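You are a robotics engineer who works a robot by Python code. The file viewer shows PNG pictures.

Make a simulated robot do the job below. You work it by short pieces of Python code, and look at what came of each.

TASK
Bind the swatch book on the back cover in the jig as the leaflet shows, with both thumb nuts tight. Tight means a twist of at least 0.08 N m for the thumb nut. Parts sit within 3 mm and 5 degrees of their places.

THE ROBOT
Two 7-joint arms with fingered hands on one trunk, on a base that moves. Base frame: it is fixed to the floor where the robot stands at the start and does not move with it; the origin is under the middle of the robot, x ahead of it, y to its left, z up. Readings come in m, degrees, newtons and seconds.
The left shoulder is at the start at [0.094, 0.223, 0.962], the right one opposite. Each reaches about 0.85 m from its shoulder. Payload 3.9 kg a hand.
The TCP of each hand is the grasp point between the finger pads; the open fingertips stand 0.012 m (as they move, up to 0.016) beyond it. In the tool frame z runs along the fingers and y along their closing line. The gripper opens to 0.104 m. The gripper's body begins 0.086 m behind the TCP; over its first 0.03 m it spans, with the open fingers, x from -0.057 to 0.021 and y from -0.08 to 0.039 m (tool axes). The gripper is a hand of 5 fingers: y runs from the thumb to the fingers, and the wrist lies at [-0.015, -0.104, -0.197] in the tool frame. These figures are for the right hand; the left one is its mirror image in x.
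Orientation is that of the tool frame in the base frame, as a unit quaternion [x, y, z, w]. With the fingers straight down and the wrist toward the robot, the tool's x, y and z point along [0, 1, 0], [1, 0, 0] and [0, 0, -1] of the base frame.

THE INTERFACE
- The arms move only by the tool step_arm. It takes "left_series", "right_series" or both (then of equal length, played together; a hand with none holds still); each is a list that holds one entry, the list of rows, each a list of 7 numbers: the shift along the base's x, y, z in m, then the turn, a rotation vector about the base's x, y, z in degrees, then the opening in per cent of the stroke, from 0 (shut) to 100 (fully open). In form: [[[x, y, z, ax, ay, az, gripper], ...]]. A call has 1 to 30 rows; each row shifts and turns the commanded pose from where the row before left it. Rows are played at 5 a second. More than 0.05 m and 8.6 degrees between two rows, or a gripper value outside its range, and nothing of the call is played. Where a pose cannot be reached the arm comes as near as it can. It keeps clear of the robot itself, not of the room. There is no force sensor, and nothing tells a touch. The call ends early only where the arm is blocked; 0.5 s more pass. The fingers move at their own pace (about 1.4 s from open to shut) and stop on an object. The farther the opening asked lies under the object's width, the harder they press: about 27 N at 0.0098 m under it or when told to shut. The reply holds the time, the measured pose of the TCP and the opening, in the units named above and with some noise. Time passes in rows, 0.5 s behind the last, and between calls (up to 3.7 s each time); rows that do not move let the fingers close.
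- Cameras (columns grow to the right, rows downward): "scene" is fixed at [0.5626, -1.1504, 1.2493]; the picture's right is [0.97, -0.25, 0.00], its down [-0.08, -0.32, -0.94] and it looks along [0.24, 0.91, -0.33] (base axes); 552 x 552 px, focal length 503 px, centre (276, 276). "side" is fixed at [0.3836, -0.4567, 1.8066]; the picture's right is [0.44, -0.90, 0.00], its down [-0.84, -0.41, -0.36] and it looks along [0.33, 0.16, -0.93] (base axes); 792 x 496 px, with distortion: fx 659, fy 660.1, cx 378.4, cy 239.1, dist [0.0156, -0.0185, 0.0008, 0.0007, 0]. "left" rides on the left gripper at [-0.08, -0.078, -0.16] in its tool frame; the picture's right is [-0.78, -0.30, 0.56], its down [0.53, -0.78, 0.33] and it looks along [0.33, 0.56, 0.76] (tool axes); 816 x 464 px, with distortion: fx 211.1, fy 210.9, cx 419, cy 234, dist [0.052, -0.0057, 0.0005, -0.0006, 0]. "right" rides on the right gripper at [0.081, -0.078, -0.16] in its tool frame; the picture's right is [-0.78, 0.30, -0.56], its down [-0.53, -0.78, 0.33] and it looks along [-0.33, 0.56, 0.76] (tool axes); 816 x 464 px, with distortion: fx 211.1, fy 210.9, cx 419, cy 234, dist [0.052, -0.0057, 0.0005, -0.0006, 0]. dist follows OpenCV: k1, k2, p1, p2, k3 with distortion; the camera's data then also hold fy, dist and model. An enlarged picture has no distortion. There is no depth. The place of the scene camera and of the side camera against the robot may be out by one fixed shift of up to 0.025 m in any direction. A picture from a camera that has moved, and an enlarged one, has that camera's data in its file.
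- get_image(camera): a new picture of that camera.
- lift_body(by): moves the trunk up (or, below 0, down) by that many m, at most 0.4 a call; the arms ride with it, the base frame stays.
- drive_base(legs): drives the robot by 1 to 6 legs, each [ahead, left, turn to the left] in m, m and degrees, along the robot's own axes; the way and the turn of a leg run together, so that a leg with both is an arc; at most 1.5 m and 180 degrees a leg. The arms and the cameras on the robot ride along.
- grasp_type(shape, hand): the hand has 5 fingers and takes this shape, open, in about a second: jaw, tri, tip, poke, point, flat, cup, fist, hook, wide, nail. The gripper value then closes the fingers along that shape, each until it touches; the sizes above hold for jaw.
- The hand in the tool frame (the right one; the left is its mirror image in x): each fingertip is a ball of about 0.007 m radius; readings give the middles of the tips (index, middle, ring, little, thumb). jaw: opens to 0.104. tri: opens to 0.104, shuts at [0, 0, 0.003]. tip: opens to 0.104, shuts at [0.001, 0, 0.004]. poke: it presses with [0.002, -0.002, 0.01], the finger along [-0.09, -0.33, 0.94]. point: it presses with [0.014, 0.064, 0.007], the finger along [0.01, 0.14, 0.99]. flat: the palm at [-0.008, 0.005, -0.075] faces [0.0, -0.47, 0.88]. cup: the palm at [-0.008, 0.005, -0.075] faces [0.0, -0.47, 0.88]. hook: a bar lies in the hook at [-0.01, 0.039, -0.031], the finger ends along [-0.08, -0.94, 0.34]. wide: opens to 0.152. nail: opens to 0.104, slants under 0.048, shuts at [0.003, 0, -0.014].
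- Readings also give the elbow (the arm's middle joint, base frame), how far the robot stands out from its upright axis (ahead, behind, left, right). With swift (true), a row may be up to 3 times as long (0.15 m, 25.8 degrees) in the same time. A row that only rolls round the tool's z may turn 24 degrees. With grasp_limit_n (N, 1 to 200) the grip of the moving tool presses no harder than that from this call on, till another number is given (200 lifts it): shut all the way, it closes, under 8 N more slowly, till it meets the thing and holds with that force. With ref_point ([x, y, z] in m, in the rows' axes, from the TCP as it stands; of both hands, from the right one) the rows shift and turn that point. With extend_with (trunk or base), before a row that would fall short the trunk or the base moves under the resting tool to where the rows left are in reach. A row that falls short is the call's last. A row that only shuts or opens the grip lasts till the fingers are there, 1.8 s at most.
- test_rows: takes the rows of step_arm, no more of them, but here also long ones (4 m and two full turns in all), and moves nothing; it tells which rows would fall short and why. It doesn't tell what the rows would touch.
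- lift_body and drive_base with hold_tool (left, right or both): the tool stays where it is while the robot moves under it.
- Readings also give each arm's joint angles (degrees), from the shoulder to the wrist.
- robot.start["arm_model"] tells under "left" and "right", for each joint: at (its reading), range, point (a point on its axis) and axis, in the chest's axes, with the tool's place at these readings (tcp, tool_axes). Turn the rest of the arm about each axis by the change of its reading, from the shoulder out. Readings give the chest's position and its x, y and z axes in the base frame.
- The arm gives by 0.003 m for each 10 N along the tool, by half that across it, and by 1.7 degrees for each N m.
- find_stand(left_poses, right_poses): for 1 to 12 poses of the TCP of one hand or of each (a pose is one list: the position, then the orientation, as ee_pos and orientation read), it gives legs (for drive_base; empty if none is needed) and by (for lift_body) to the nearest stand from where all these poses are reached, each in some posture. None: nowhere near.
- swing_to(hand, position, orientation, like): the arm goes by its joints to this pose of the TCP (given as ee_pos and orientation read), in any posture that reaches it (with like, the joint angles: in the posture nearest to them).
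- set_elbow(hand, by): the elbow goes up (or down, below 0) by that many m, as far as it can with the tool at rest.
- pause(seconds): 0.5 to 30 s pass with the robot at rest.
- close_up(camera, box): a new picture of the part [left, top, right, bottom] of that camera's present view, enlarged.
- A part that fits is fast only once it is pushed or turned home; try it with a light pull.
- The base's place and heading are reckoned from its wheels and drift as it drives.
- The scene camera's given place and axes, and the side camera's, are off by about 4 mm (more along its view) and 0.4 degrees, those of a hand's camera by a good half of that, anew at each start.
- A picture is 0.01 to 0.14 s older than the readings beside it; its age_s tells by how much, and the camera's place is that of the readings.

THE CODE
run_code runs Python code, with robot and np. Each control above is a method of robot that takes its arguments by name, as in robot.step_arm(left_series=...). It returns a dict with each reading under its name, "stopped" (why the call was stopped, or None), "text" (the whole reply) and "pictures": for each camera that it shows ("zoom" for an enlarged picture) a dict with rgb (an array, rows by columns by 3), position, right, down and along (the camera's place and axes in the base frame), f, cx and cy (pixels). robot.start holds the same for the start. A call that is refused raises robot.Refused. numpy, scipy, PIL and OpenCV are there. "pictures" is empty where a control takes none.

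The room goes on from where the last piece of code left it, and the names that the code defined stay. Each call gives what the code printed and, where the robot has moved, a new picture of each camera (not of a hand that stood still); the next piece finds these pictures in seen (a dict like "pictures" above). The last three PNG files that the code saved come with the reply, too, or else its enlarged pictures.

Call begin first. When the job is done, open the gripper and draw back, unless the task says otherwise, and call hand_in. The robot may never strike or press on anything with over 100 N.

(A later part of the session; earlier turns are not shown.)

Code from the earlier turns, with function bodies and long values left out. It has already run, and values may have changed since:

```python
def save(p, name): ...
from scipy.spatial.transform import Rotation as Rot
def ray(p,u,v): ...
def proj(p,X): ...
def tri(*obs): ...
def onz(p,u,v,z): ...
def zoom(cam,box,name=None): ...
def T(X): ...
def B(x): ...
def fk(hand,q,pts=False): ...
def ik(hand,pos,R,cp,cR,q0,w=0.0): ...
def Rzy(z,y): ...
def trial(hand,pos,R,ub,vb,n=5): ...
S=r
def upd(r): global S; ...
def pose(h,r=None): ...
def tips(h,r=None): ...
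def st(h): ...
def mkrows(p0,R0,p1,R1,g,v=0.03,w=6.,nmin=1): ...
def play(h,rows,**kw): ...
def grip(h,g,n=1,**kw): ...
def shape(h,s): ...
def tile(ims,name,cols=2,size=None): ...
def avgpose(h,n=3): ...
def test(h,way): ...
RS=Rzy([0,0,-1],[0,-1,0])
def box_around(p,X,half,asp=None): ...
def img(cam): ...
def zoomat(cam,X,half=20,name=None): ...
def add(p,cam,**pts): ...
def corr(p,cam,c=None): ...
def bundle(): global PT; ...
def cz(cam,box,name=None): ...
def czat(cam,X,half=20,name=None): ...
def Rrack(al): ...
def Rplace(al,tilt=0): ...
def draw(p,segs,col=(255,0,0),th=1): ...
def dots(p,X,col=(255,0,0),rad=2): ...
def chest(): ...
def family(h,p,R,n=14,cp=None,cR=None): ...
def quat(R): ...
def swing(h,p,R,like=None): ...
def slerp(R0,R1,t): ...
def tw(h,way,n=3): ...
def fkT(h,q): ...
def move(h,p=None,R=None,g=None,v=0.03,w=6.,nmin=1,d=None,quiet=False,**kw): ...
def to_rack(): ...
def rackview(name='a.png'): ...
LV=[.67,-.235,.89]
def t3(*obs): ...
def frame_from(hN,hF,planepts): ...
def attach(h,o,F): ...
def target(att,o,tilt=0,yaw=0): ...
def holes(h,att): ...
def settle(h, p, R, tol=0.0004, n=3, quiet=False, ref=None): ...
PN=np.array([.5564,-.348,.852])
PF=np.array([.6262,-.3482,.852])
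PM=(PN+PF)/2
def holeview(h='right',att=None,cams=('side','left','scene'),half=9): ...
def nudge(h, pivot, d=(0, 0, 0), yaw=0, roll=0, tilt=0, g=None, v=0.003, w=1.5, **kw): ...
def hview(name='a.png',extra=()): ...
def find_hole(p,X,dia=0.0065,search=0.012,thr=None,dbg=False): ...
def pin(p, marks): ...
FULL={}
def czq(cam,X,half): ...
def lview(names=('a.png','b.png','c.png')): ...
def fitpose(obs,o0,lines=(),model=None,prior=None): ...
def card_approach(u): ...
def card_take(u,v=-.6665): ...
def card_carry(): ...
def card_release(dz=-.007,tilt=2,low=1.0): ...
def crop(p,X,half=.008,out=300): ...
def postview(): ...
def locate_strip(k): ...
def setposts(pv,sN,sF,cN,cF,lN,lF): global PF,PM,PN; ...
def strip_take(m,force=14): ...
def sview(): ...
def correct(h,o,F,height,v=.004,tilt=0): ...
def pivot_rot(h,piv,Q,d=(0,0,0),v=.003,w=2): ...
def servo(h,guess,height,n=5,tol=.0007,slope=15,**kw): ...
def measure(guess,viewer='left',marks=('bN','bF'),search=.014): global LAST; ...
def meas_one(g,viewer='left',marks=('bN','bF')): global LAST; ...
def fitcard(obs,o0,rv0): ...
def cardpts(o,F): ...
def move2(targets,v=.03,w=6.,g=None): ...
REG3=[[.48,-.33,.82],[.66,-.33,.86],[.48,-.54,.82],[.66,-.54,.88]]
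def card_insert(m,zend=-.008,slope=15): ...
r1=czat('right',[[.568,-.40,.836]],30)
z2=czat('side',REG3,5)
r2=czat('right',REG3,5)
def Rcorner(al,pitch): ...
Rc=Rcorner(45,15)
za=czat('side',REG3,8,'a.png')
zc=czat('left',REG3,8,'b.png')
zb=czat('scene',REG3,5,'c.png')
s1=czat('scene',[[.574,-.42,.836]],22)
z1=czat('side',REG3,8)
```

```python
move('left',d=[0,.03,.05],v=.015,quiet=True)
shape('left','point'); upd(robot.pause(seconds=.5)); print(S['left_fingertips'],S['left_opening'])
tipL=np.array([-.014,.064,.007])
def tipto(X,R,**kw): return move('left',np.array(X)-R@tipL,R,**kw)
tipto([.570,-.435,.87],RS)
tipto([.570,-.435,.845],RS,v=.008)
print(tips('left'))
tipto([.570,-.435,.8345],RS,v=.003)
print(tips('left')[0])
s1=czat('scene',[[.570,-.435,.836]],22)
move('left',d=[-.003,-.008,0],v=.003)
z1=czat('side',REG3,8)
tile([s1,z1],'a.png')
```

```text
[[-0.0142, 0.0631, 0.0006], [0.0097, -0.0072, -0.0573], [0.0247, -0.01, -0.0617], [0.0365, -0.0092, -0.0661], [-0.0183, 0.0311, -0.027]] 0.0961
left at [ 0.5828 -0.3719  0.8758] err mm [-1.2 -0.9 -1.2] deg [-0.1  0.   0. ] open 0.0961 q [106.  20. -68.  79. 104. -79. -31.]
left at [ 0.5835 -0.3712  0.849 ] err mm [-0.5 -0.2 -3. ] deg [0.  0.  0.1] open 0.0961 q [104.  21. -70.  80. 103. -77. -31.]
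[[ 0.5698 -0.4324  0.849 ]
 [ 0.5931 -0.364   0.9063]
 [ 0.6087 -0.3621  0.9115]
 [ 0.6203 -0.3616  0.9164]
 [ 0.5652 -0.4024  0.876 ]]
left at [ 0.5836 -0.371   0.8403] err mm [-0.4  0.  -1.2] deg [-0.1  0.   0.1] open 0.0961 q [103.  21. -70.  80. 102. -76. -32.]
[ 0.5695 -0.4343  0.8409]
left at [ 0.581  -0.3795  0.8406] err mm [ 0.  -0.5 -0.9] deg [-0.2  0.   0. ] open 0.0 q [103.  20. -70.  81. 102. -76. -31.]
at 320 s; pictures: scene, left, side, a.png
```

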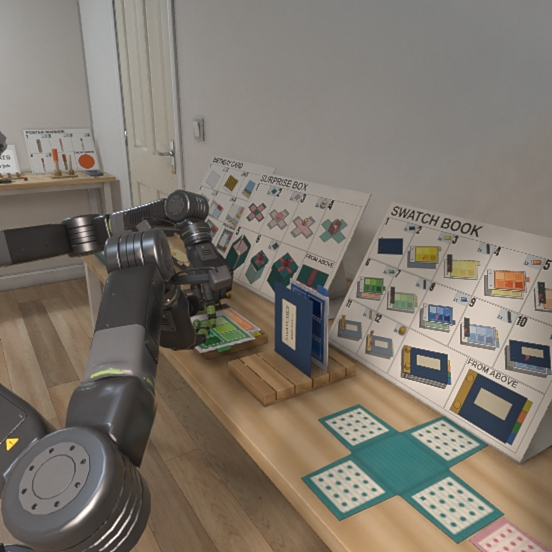

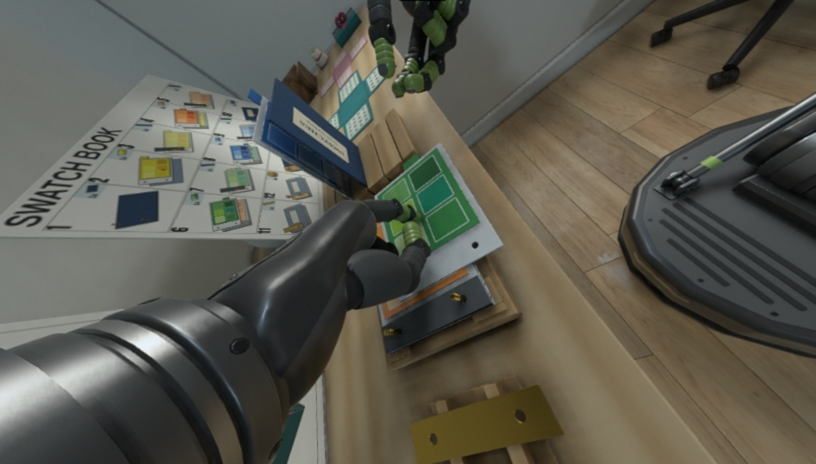

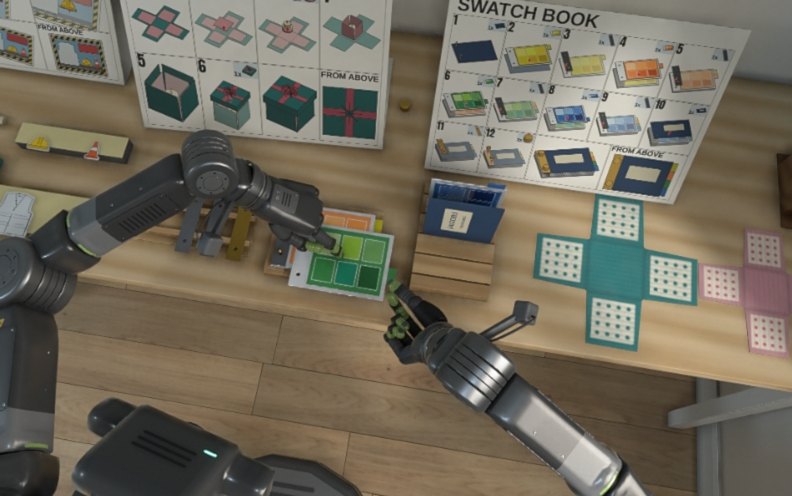

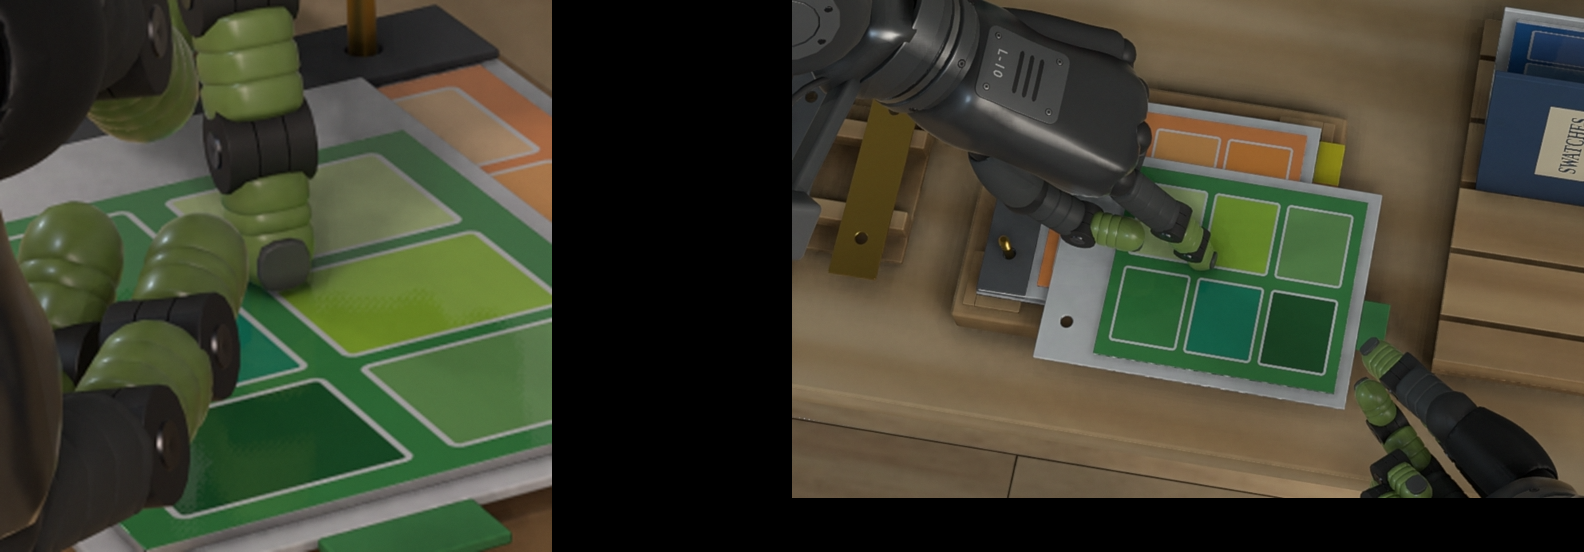

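```python
move('left',d=[-.005,-.011,0],v=.003)
za=czat('side',REG3,8); zc=czat('left',REG3,8)
tile([za,zc],'a.png',cols=1)
move('right',[.485,-.548,.86],Rc,g=9,v=.015)
st('right'); print(tips('right'))
```

```text
left at [ 0.5761 -0.3904  0.8409] err mm [ 0.1 -0.4 -0.6] deg [-0.2  0.   0. ] open 0.096 q [103.  19. -70.  81. 101. -75. -29.]
right at [ 0.4862 -0.5497  0.8592] err mm [ 1.2 -1.7 -0.8] deg [0.1 0.  0.4] open 0.0094 q [ 77.  77. -45. 139. -92.  68.  15.]
right p [ 0.4862 -0.5497  0.8592] z [ 0.6788  0.6878 -0.2574] y [-0.182  -0.182  -0.9663] open 0.0094 q [77.0, 77.1, -45.0, 138.6, -92.3, 68.1, 15.2] elb [ 0.1955 -0.8964  0.931 ]
[[ 0.4932 -0.5552  0.8477]
 [ 0.4805 -0.5431  0.8469]
 [ 0.4321 -0.5688  0.88  ]
 [ 0.4196 -0.5661  0.883 ]
 [ 0.4907 -0.545   0.8702]]
at 323 s; pictures: scene, right, left, side, a.png
```

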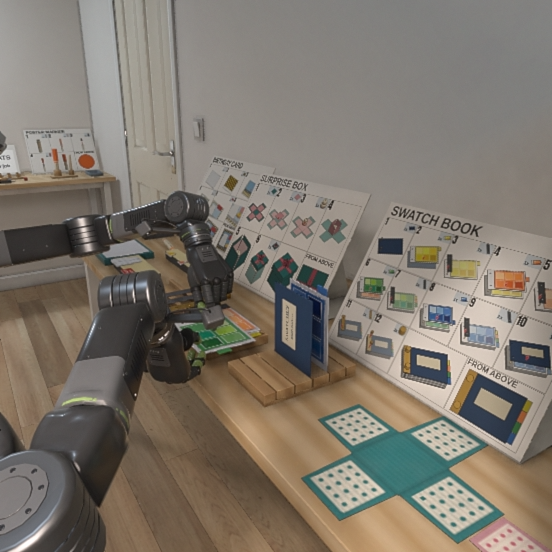

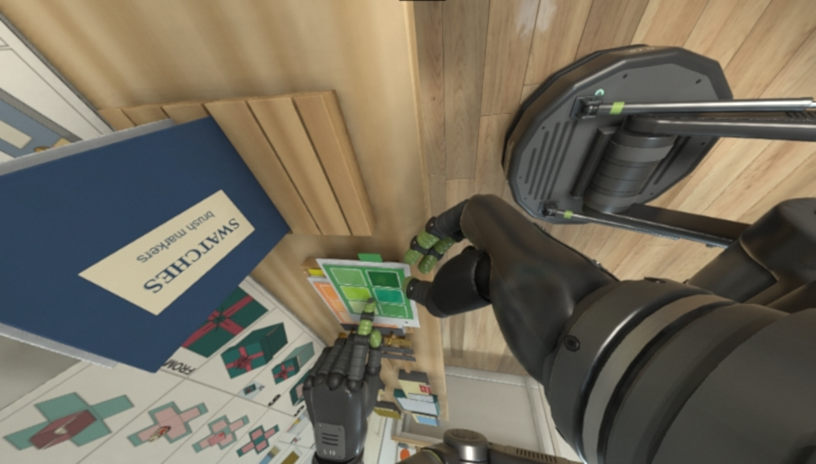

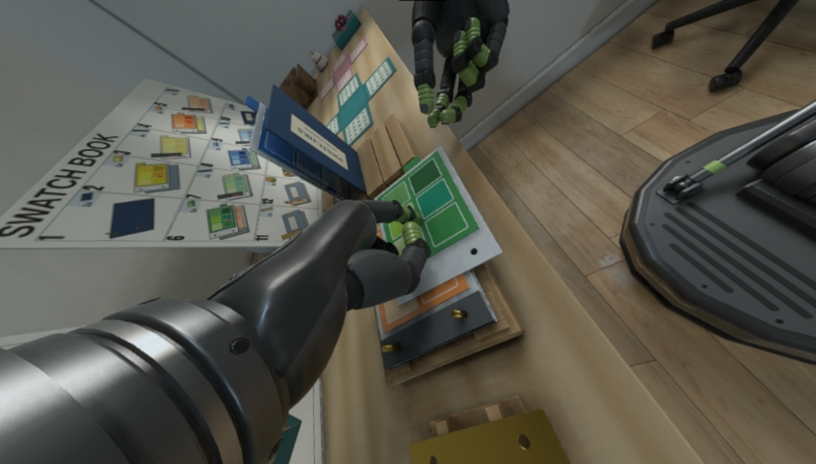

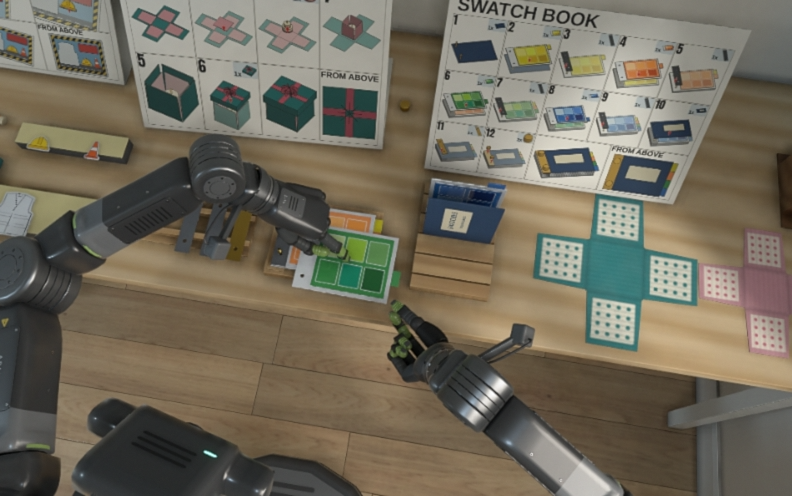

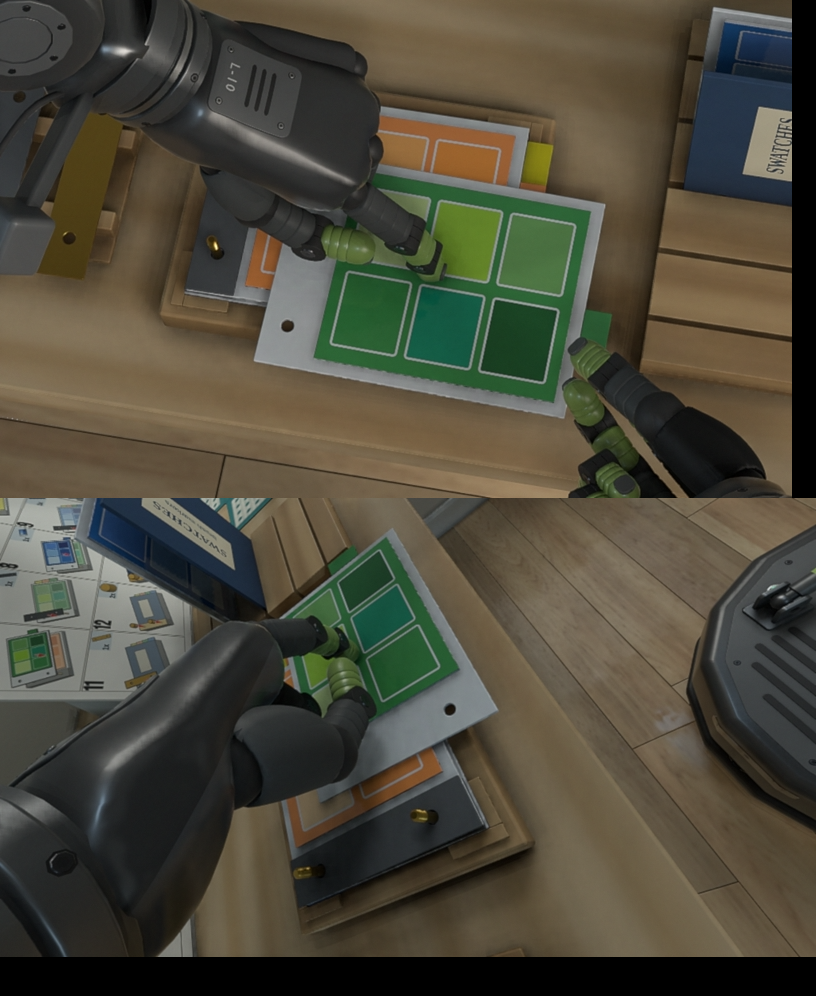

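```python
NRc=T(onz(za,563,417,.8335)); print(NRc,T(onz(za,255,360,.8335)))
move('right',[NRc[0]-.012,NRc[1]-.011,.836],Rc,g=12,v=.008)
r0=czat('right',[NRc,pose('right')[0]],25); s0=czat('scene',[NRc,pose('right')[0]],18)
move('right',[NRc[0]+.003,NRc[1]+.004,.836],Rc,v=.004)
r1=czat('right',[NRc,pose('right')[0]],25); l1_=czat('left',[NRc,pose('right')[0]],25)
tile([r0,s0,r1,l1_],'a.png'); print(tips('right'))
```

```text
[ 0.5014 -0.5251  0.8335] [ 0.5058 -0.3776  0.8335]
right at [ 0.4914 -0.536   0.834 ] err mm [ 2.   0.1 -2. ] deg [ 0.2 -0.1  0.4] open 0.0134 q [ 74.  74. -48. 139. -99.  67.  17.]
right at [ 0.5047 -0.521   0.8356] err mm [ 0.4  0.1 -0.4] deg [0.  0.2 0.6] open 0.0128 q [  77.   69.  -50.  136. -101.   69.   19.]
[[ 0.5111 -0.527   0.8211]
 [ 0.499  -0.5148  0.823 ]
 [ 0.4508 -0.5403  0.8566]
 [ 0.4383 -0.5377  0.8596]
 [ 0.5091 -0.5163  0.8477]]
at 326 s; pictures: scene, right, left, side, a.png
```

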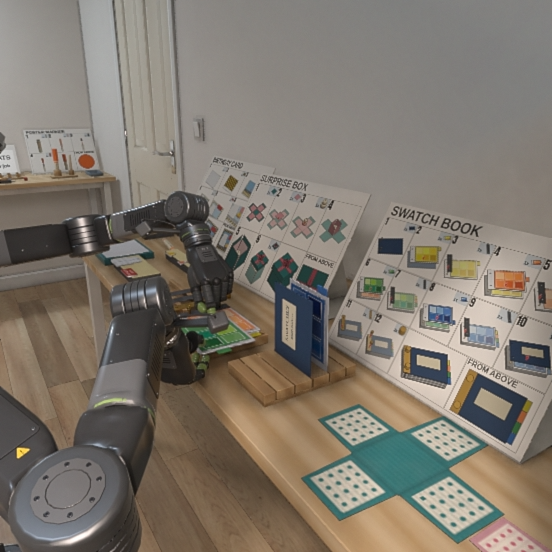

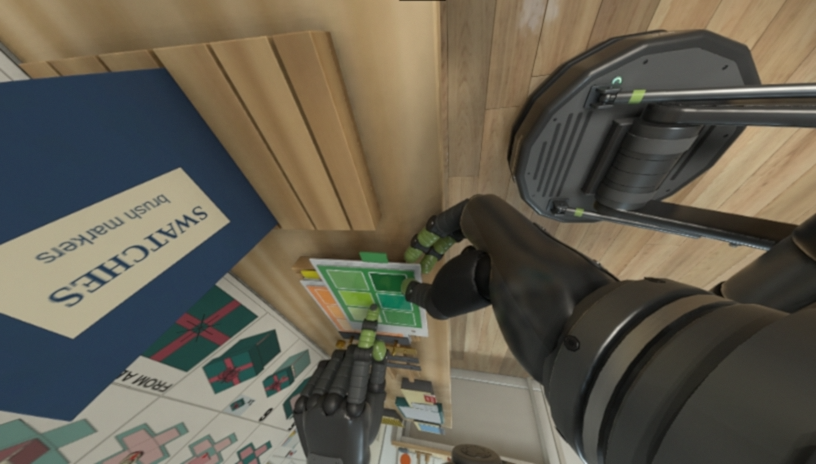

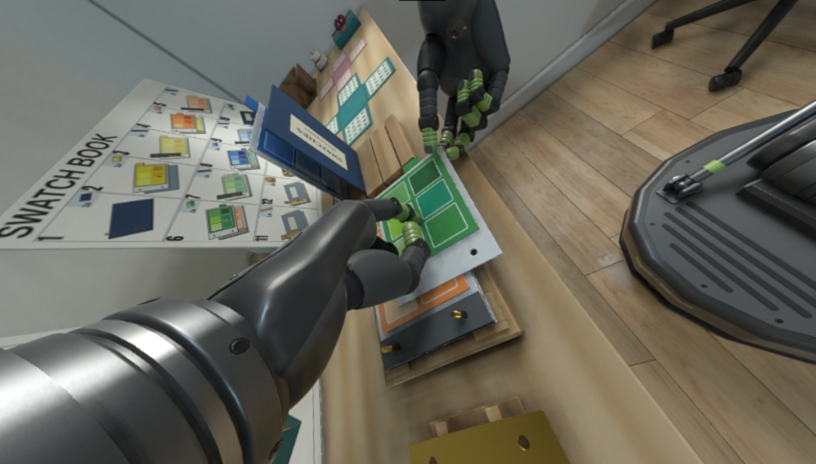

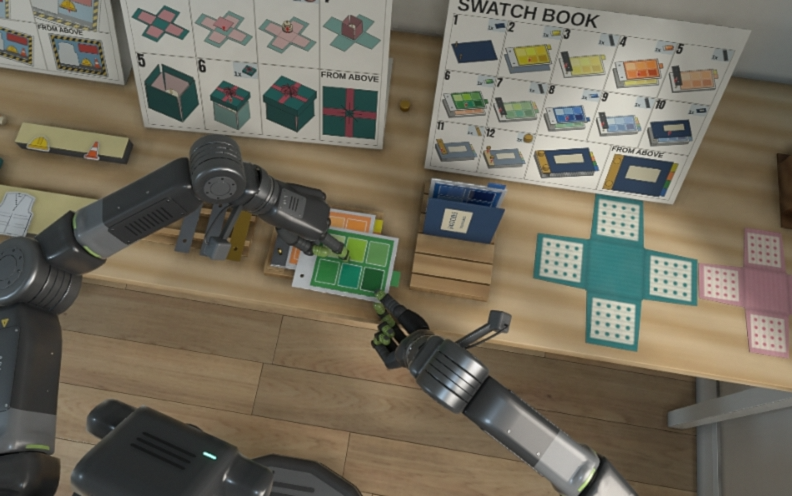

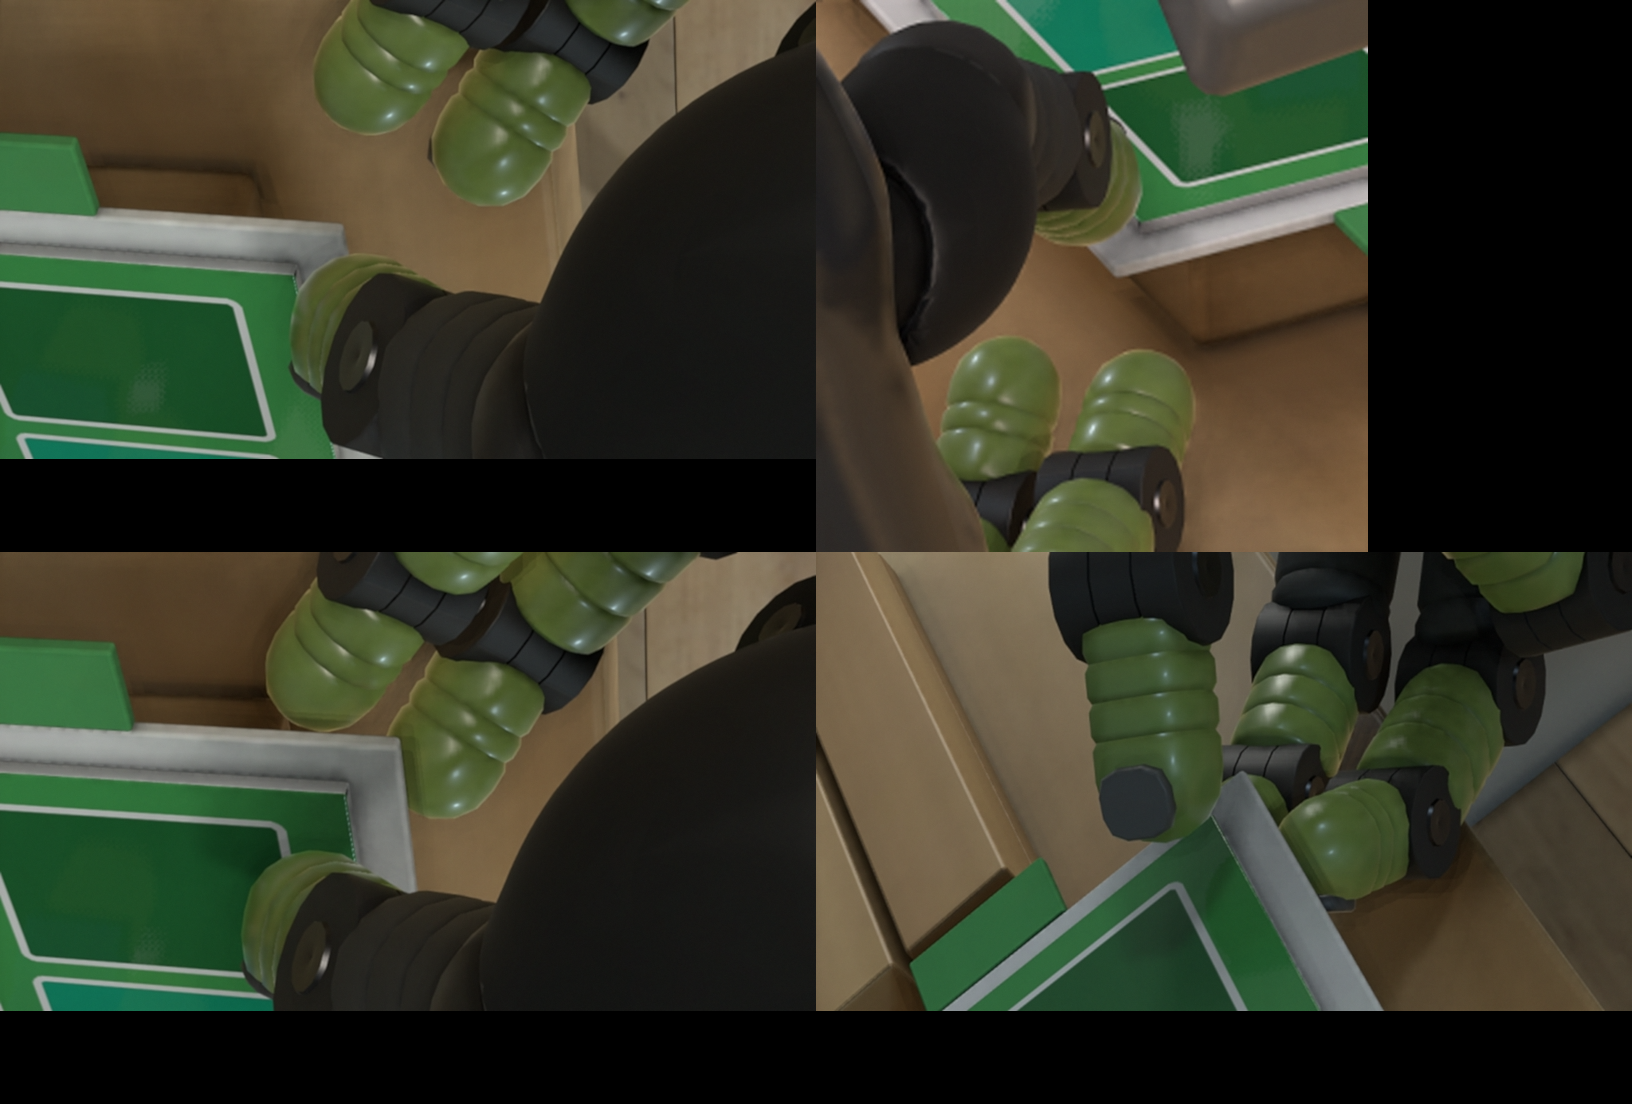

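```python
move('right',d=[.013,.012,0],v=.004)
move('left',d=[-.004,-.005,0],v=.003)
r=grip('right',0,2,grasp_limit_n=10); print(r['right_fingertips'],r['right_opening'])
r1=czat('right',[pose('right')[0]],35)
move('left',d=[0,.01,.05],v=.012,quiet=True)
shape('left','tri'); move('left',LV,RS,g=28,quiet=True); FULL.clear()
print(S['right_fingertips'])
za=czat('side',REG3,8); r2=czat('right',[pose('right')[0]],35); zc=czat('left',REG3,8)
tile([r1,r2,za,zc],'a.png')
```

```text
right at [ 0.5115 -0.5116  0.84  ] err mm [-5.9 -2.5  4. ] deg [-0.9  1.5  0.1] open 0.0139 q [  80.   64.  -51.  134. -101.   74.   21.]
left at [ 0.5707 -0.3959  0.8393] err mm [-1.3 -0.9 -2.2] deg [-0.2 -0.1  0.1] open 0.0003 q [103.  19. -70.  81. 101. -75. -29.]
[[0.0078, 0.0098, 0.0033], [-0.0091, 0.0084, 0.004], [-0.0252, -0.0071, -0.0623], [-0.0357, -0.0078, -0.0677], [0.0001, -0.0058, 0.0024]] 0.0036
[[0.009, 0.0087, 0.0028], [-0.01, 0.0087, 0.0032], [-0.025, -0.0039, -0.0663], [-0.0371, -0.0061, -0.0716], [-0.0003, -0.0069, 0.0035]]
at 335 s; pictures: scene, right, left, side, a.png
```

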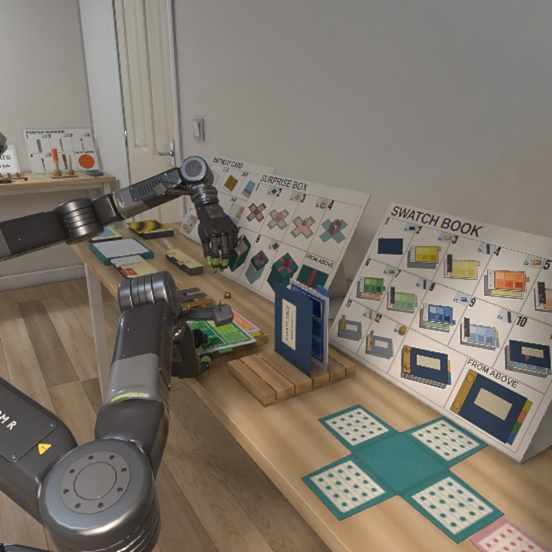

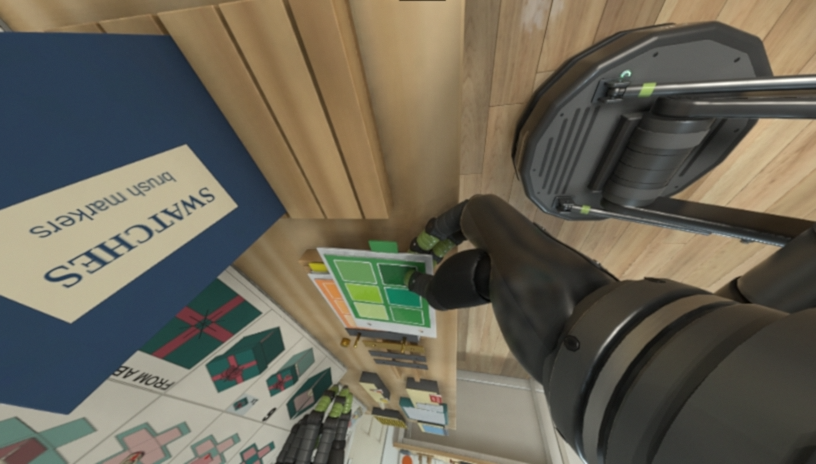

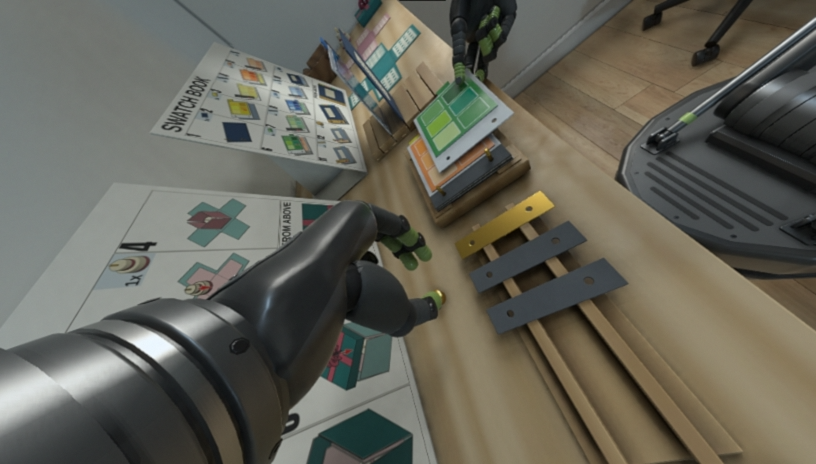

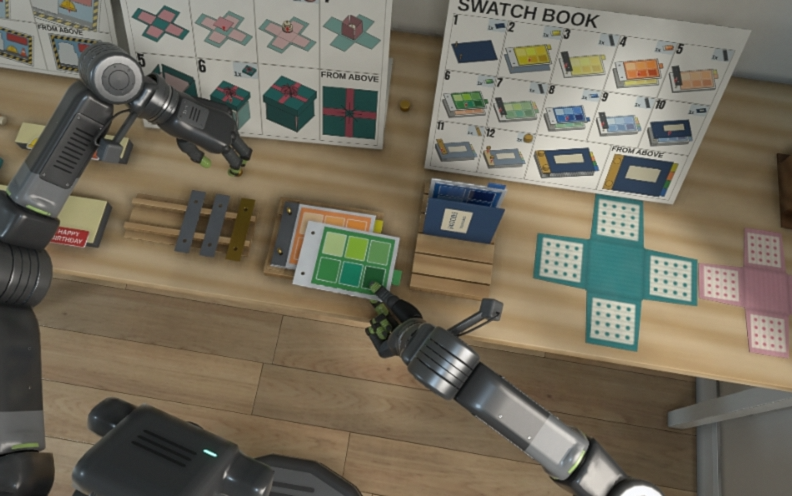

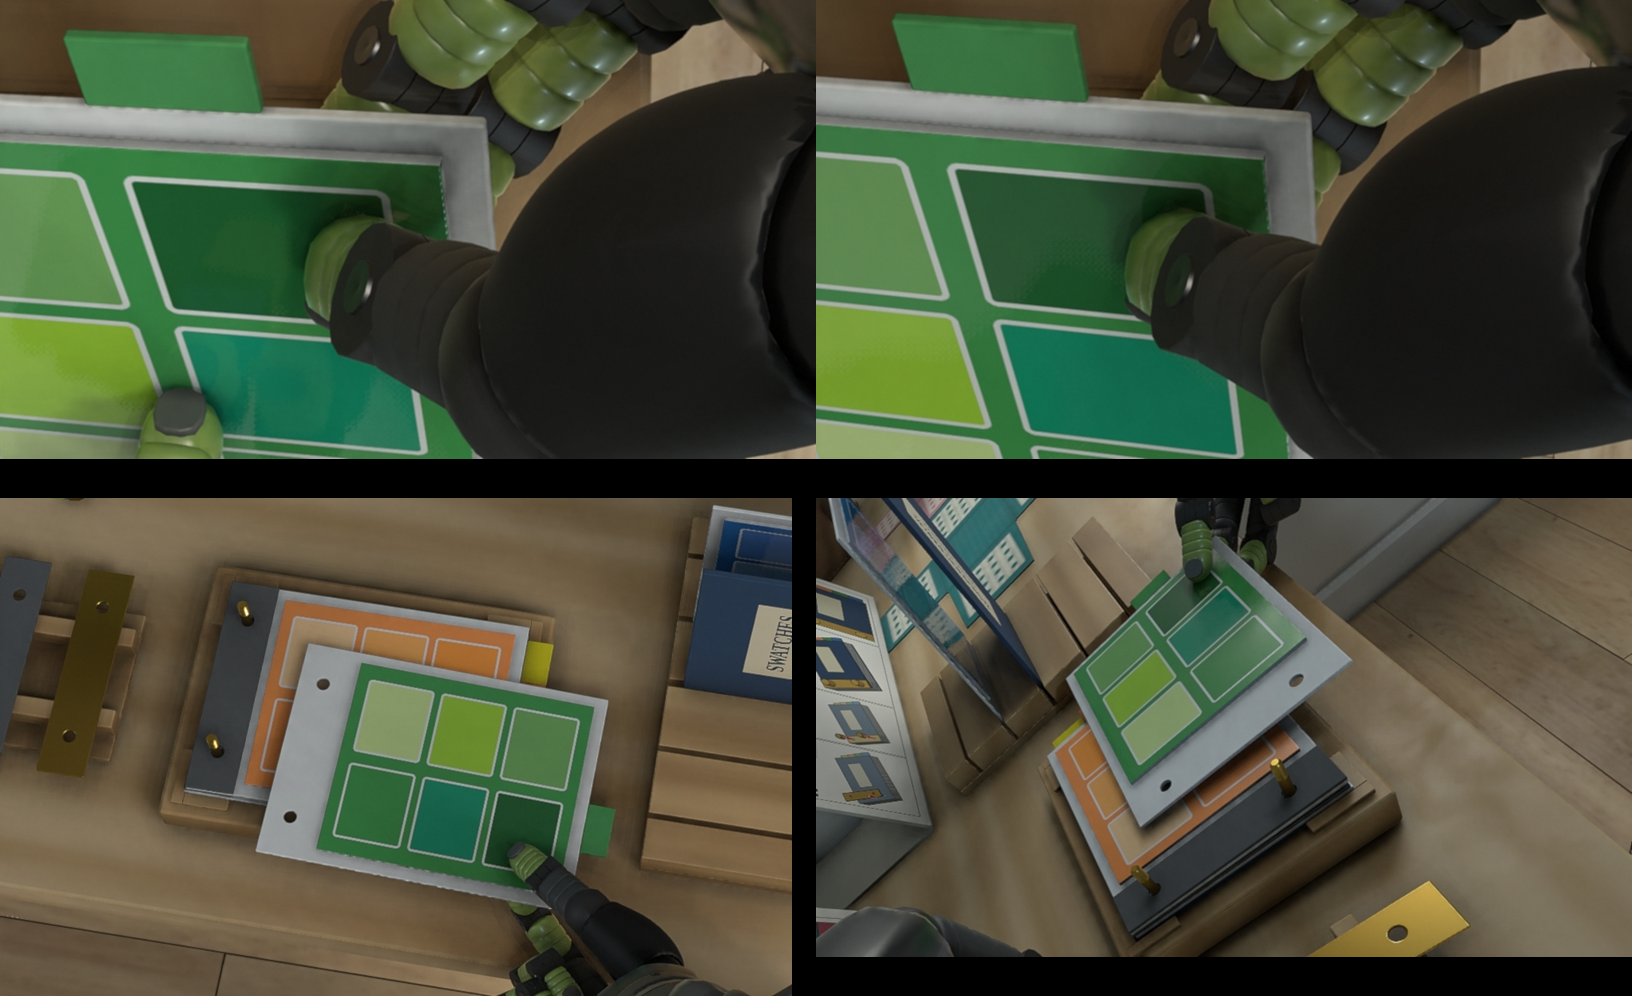

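```python
move('right',d=[-.003,0,.012],v=.006)
move('right',d=[.003,0,.035],v=.008)
print(S['right_fingertips'])
g0=(np.array([.525,-.39,.85]),np.array([.594,-.39,.845]))
for i in range(5):
    m=measure(g0)
    if m: g0=m
    upd(robot.pause(seconds=1)); print(S['clock'],S['right_fingertips'][:2],S['right_fingertips'][4])
za=czat('side',REG3,8); r2=czat('right',[pose('right')[0]],35); zc=czat('left',REG3,8); zb=czat('scene',REG3,5)
tile([zb,r2,za,zc],'a.png')
```

```text
right at [ 0.5169 -0.5097  0.8461] err mm [ 2.5 -0.6 -1.9] deg [0.1 0.  0.4] open 0.0042 q [  80.   65.  -50.  135. -101.   73.   21.]
right at [ 0.5197 -0.5092  0.8808] err mm [ 2.4 -0.1 -2.2] deg [0.  0.1 0.5] open 0.0045 q [ 85.  62. -47. 133. -96.  78.  22.]
[[0.0093, 0.0106, 0.0029], [-0.0084, 0.0077, 0.0018], [-0.025, -0.0039, -0.0663], [-0.0371, -0.0061, -0.0716], [0.0012, -0.0052, 0.0018]]
  N [-37.7 -43.2  13.3] F [-40.6 -43.   -6.7] len 69.5 res [0.0003, 0.0003]
338.8 [[0.0093, 0.0106, 0.0029], [-0.0084, 0.0077, 0.0018]] [0.0012, -0.0052, 0.0018]
  N [-38.1 -43.7  13.1] F [-40.8 -43.5  -7.8] len 69.9 res [0.0002, 0.0004]
339.8 [[0.0093, 0.0106, 0.0029], [-0.0084, 0.0077, 0.0018]] [0.0012, -0.0052, 0.0018]
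  N [-38.1 -43.7  13.1] F [-40.8 -43.4  -7.8] len 69.9 res [0.0002, 0.0004]
340.8 [[0.0093, 0.0106, 0.0029], [-0.0084, 0.0077, 0.0018]] [0.0012, -0.0052, 0.0018]
  N [-38.1 -43.7  13. ] F [-40.8 -43.4  -7.8] len 69.9 res [0.0003, 0.0004]
341.8 [[0.0081, 0.0096, 0.0033], [-0.0084, 0.0077, 0.0018]] [0.0012, -0.0052, 0.0018]
  N [-38.4 -43.6  13.6] F [-40.9 -43.   -6.6] len 69.9 res [0.0002, 0.0004]
342.8 [[0.0081, 0.0096, 0.0033], [-0.0084, 0.0077, 0.0018]] [0.0012, -0.0052, 0.0018]
at 343 s; pictures: scene, right, side, a.png
```

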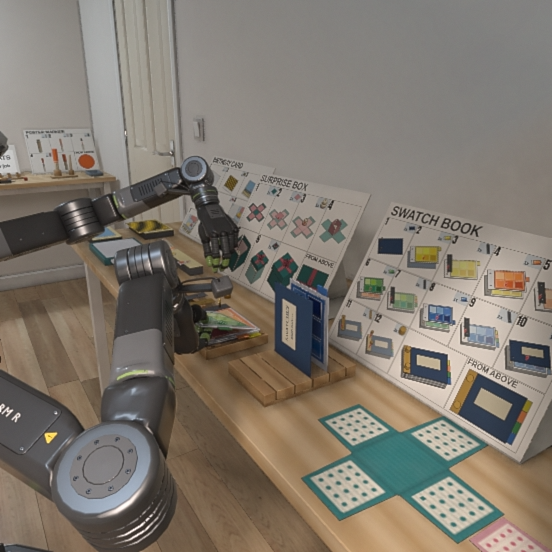

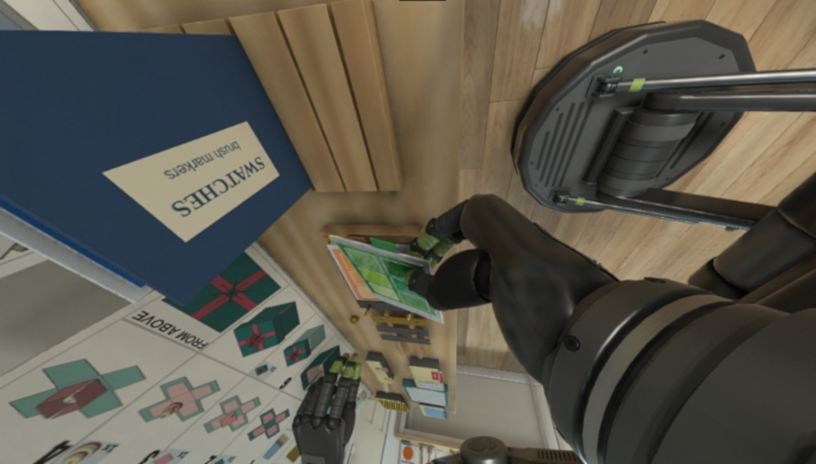

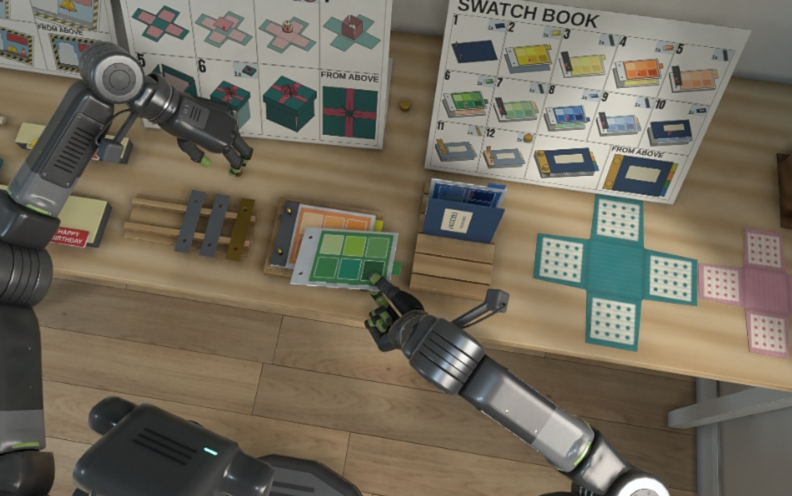

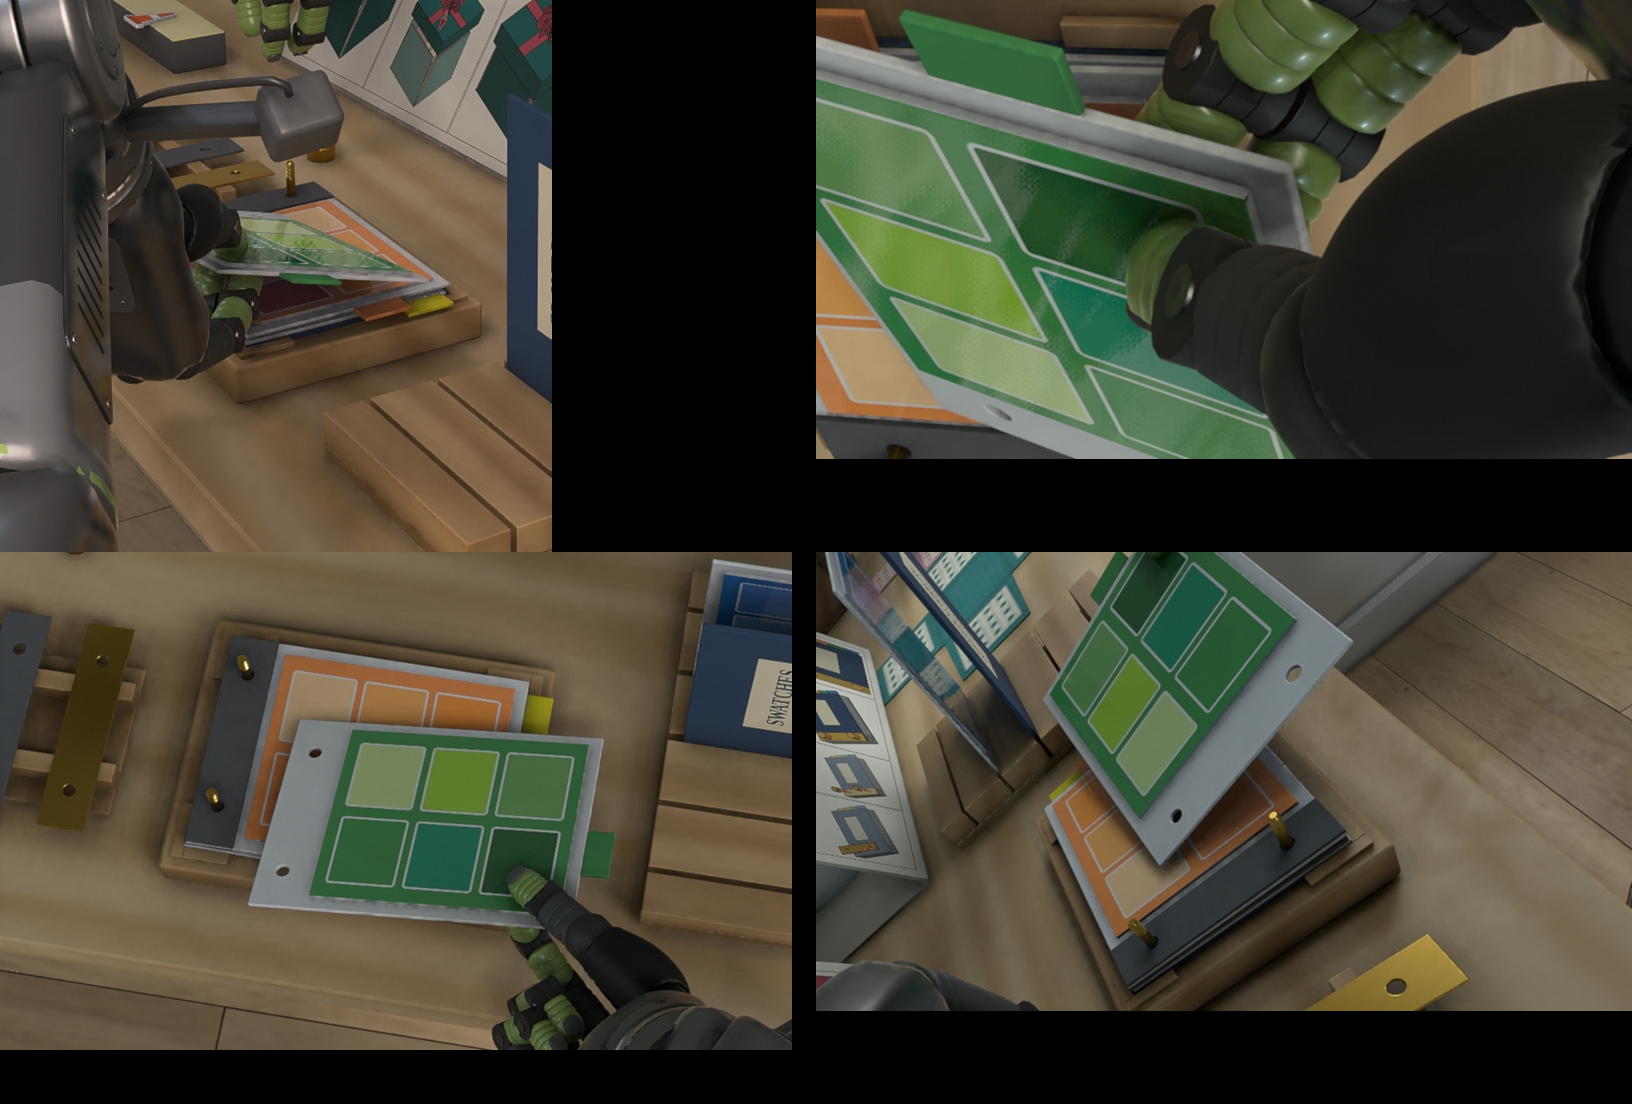

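```python
def level_over(m,height,slope=15,v=.008):
    hn,hf=m; o=(hn+hf)/2; ex=hf-hn
    yaw=np.degrees(np.arctan2((PF-PN)[1],(PF-PN)[0])-np.arctan2(ex[1],ex[0])); roll=np.degrees(np.arctan2(ex[2],ex[0]))
    return o,yaw,roll
move('right',d=[0,0,.022],v=.008,quiet=True)
m=measure((g0[0]+[0,0,.02],g0[1]+[0,0,.02]))
o,yaw,roll=level_over(m,0)
nudge('right',o,yaw=yaw,roll=roll,v=.01,w=3)
m=measure((o-[.035,0,0],o+[.035,0,0]))
o,yaw,roll=level_over(m,0); p,_=pose('right'); sl=np.degrees(np.arctan2(p[2]-o[2],o[1]-p[1])); print('slope',sl,S['right_fingertips'])
assert min(m[0][2],m[1][2])>PM[2]+.012
nudge('right',o,d=PM+[0,0,.02]-o,yaw=yaw,roll=roll,tilt=15-sl,v=.01,w=3)
g=card_insert((PN+[0,0,.02],PF+[0,0,.02]),slope=15)
```

```text
N [-38.  -43.5  34.8] F [-41.  -43.3  14.1] len 69.7 res [0.0001, 0.0004]
right at [ 0.5116 -0.5095  0.8923] err mm [ 1.7 -0.6 -1.3] deg [0.4 0.1 0.4] open 0.0043 q [  79.   70.  -48.  143. -114.   65.   24.]
  N [-40.8 -43.6  24.6] F [-40.7 -42.8  24.3] len 69.7 res [0.0002, 0.0005]
slope 8.139956969208459 [[0.0078, 0.0098, 0.0045], [-0.0084, 0.0077, 0.0018], [-0.025, -0.0039, -0.0663], [-0.0371, -0.0061, -0.0716], [0.0012, -0.0052, 0.0018]]
right at [ 0.5518 -0.4616  0.902 ] err mm [ 2.4  0.7 -1. ] deg [ 0.3 -0.1 -0.1] open 0.0042 q [  88.   50.  -54.  136. -121.   83.   26.]
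  N [ 5.9 -0.8 15.2] F [ 5.7 -3.6 18. ] len 69.6 res [0.0002, 0.0005]
     slope 17.2
  N [-1.7  0.2  4.1] F [-1.5  0.9  2.6] len 69.8 res [0.0001, 0.0004]
     slope 18.3
  N [-0.4 -1.   3.6] F [-0.2 -0.9  3.4] len 69.8 res [0.0002, 0.0004]
     slope 15.2
  N [0.2 0.1 4.2] F [0.4 0.4 3.9] len 69.8 res [0.0002, 0.0004]
     slope 14.9
servo [array([ 0.5569, -0.3482,  0.855 ]), array([ 0.6267, -0.3485,  0.8552])] [[0.0088, 0.0093, 0.0029], [-0.009, 0.0089, 0.0033], [-0.025, -0.0039, -0.0663], [-0.0371, -0.0061, -0.0716], [0.0008, -0.0062, 0.0033]]
right at [ 0.5508 -0.4618  0.8745] err mm [ 1.1  1.1 -1.3] deg [-0.1 -0.   0.1] open 0.0029 q [  83.   54.  -54.  135. -121.   75.   24.]
at 351 s; pictures: scene, right, side, a.png, b.png, c.png
```

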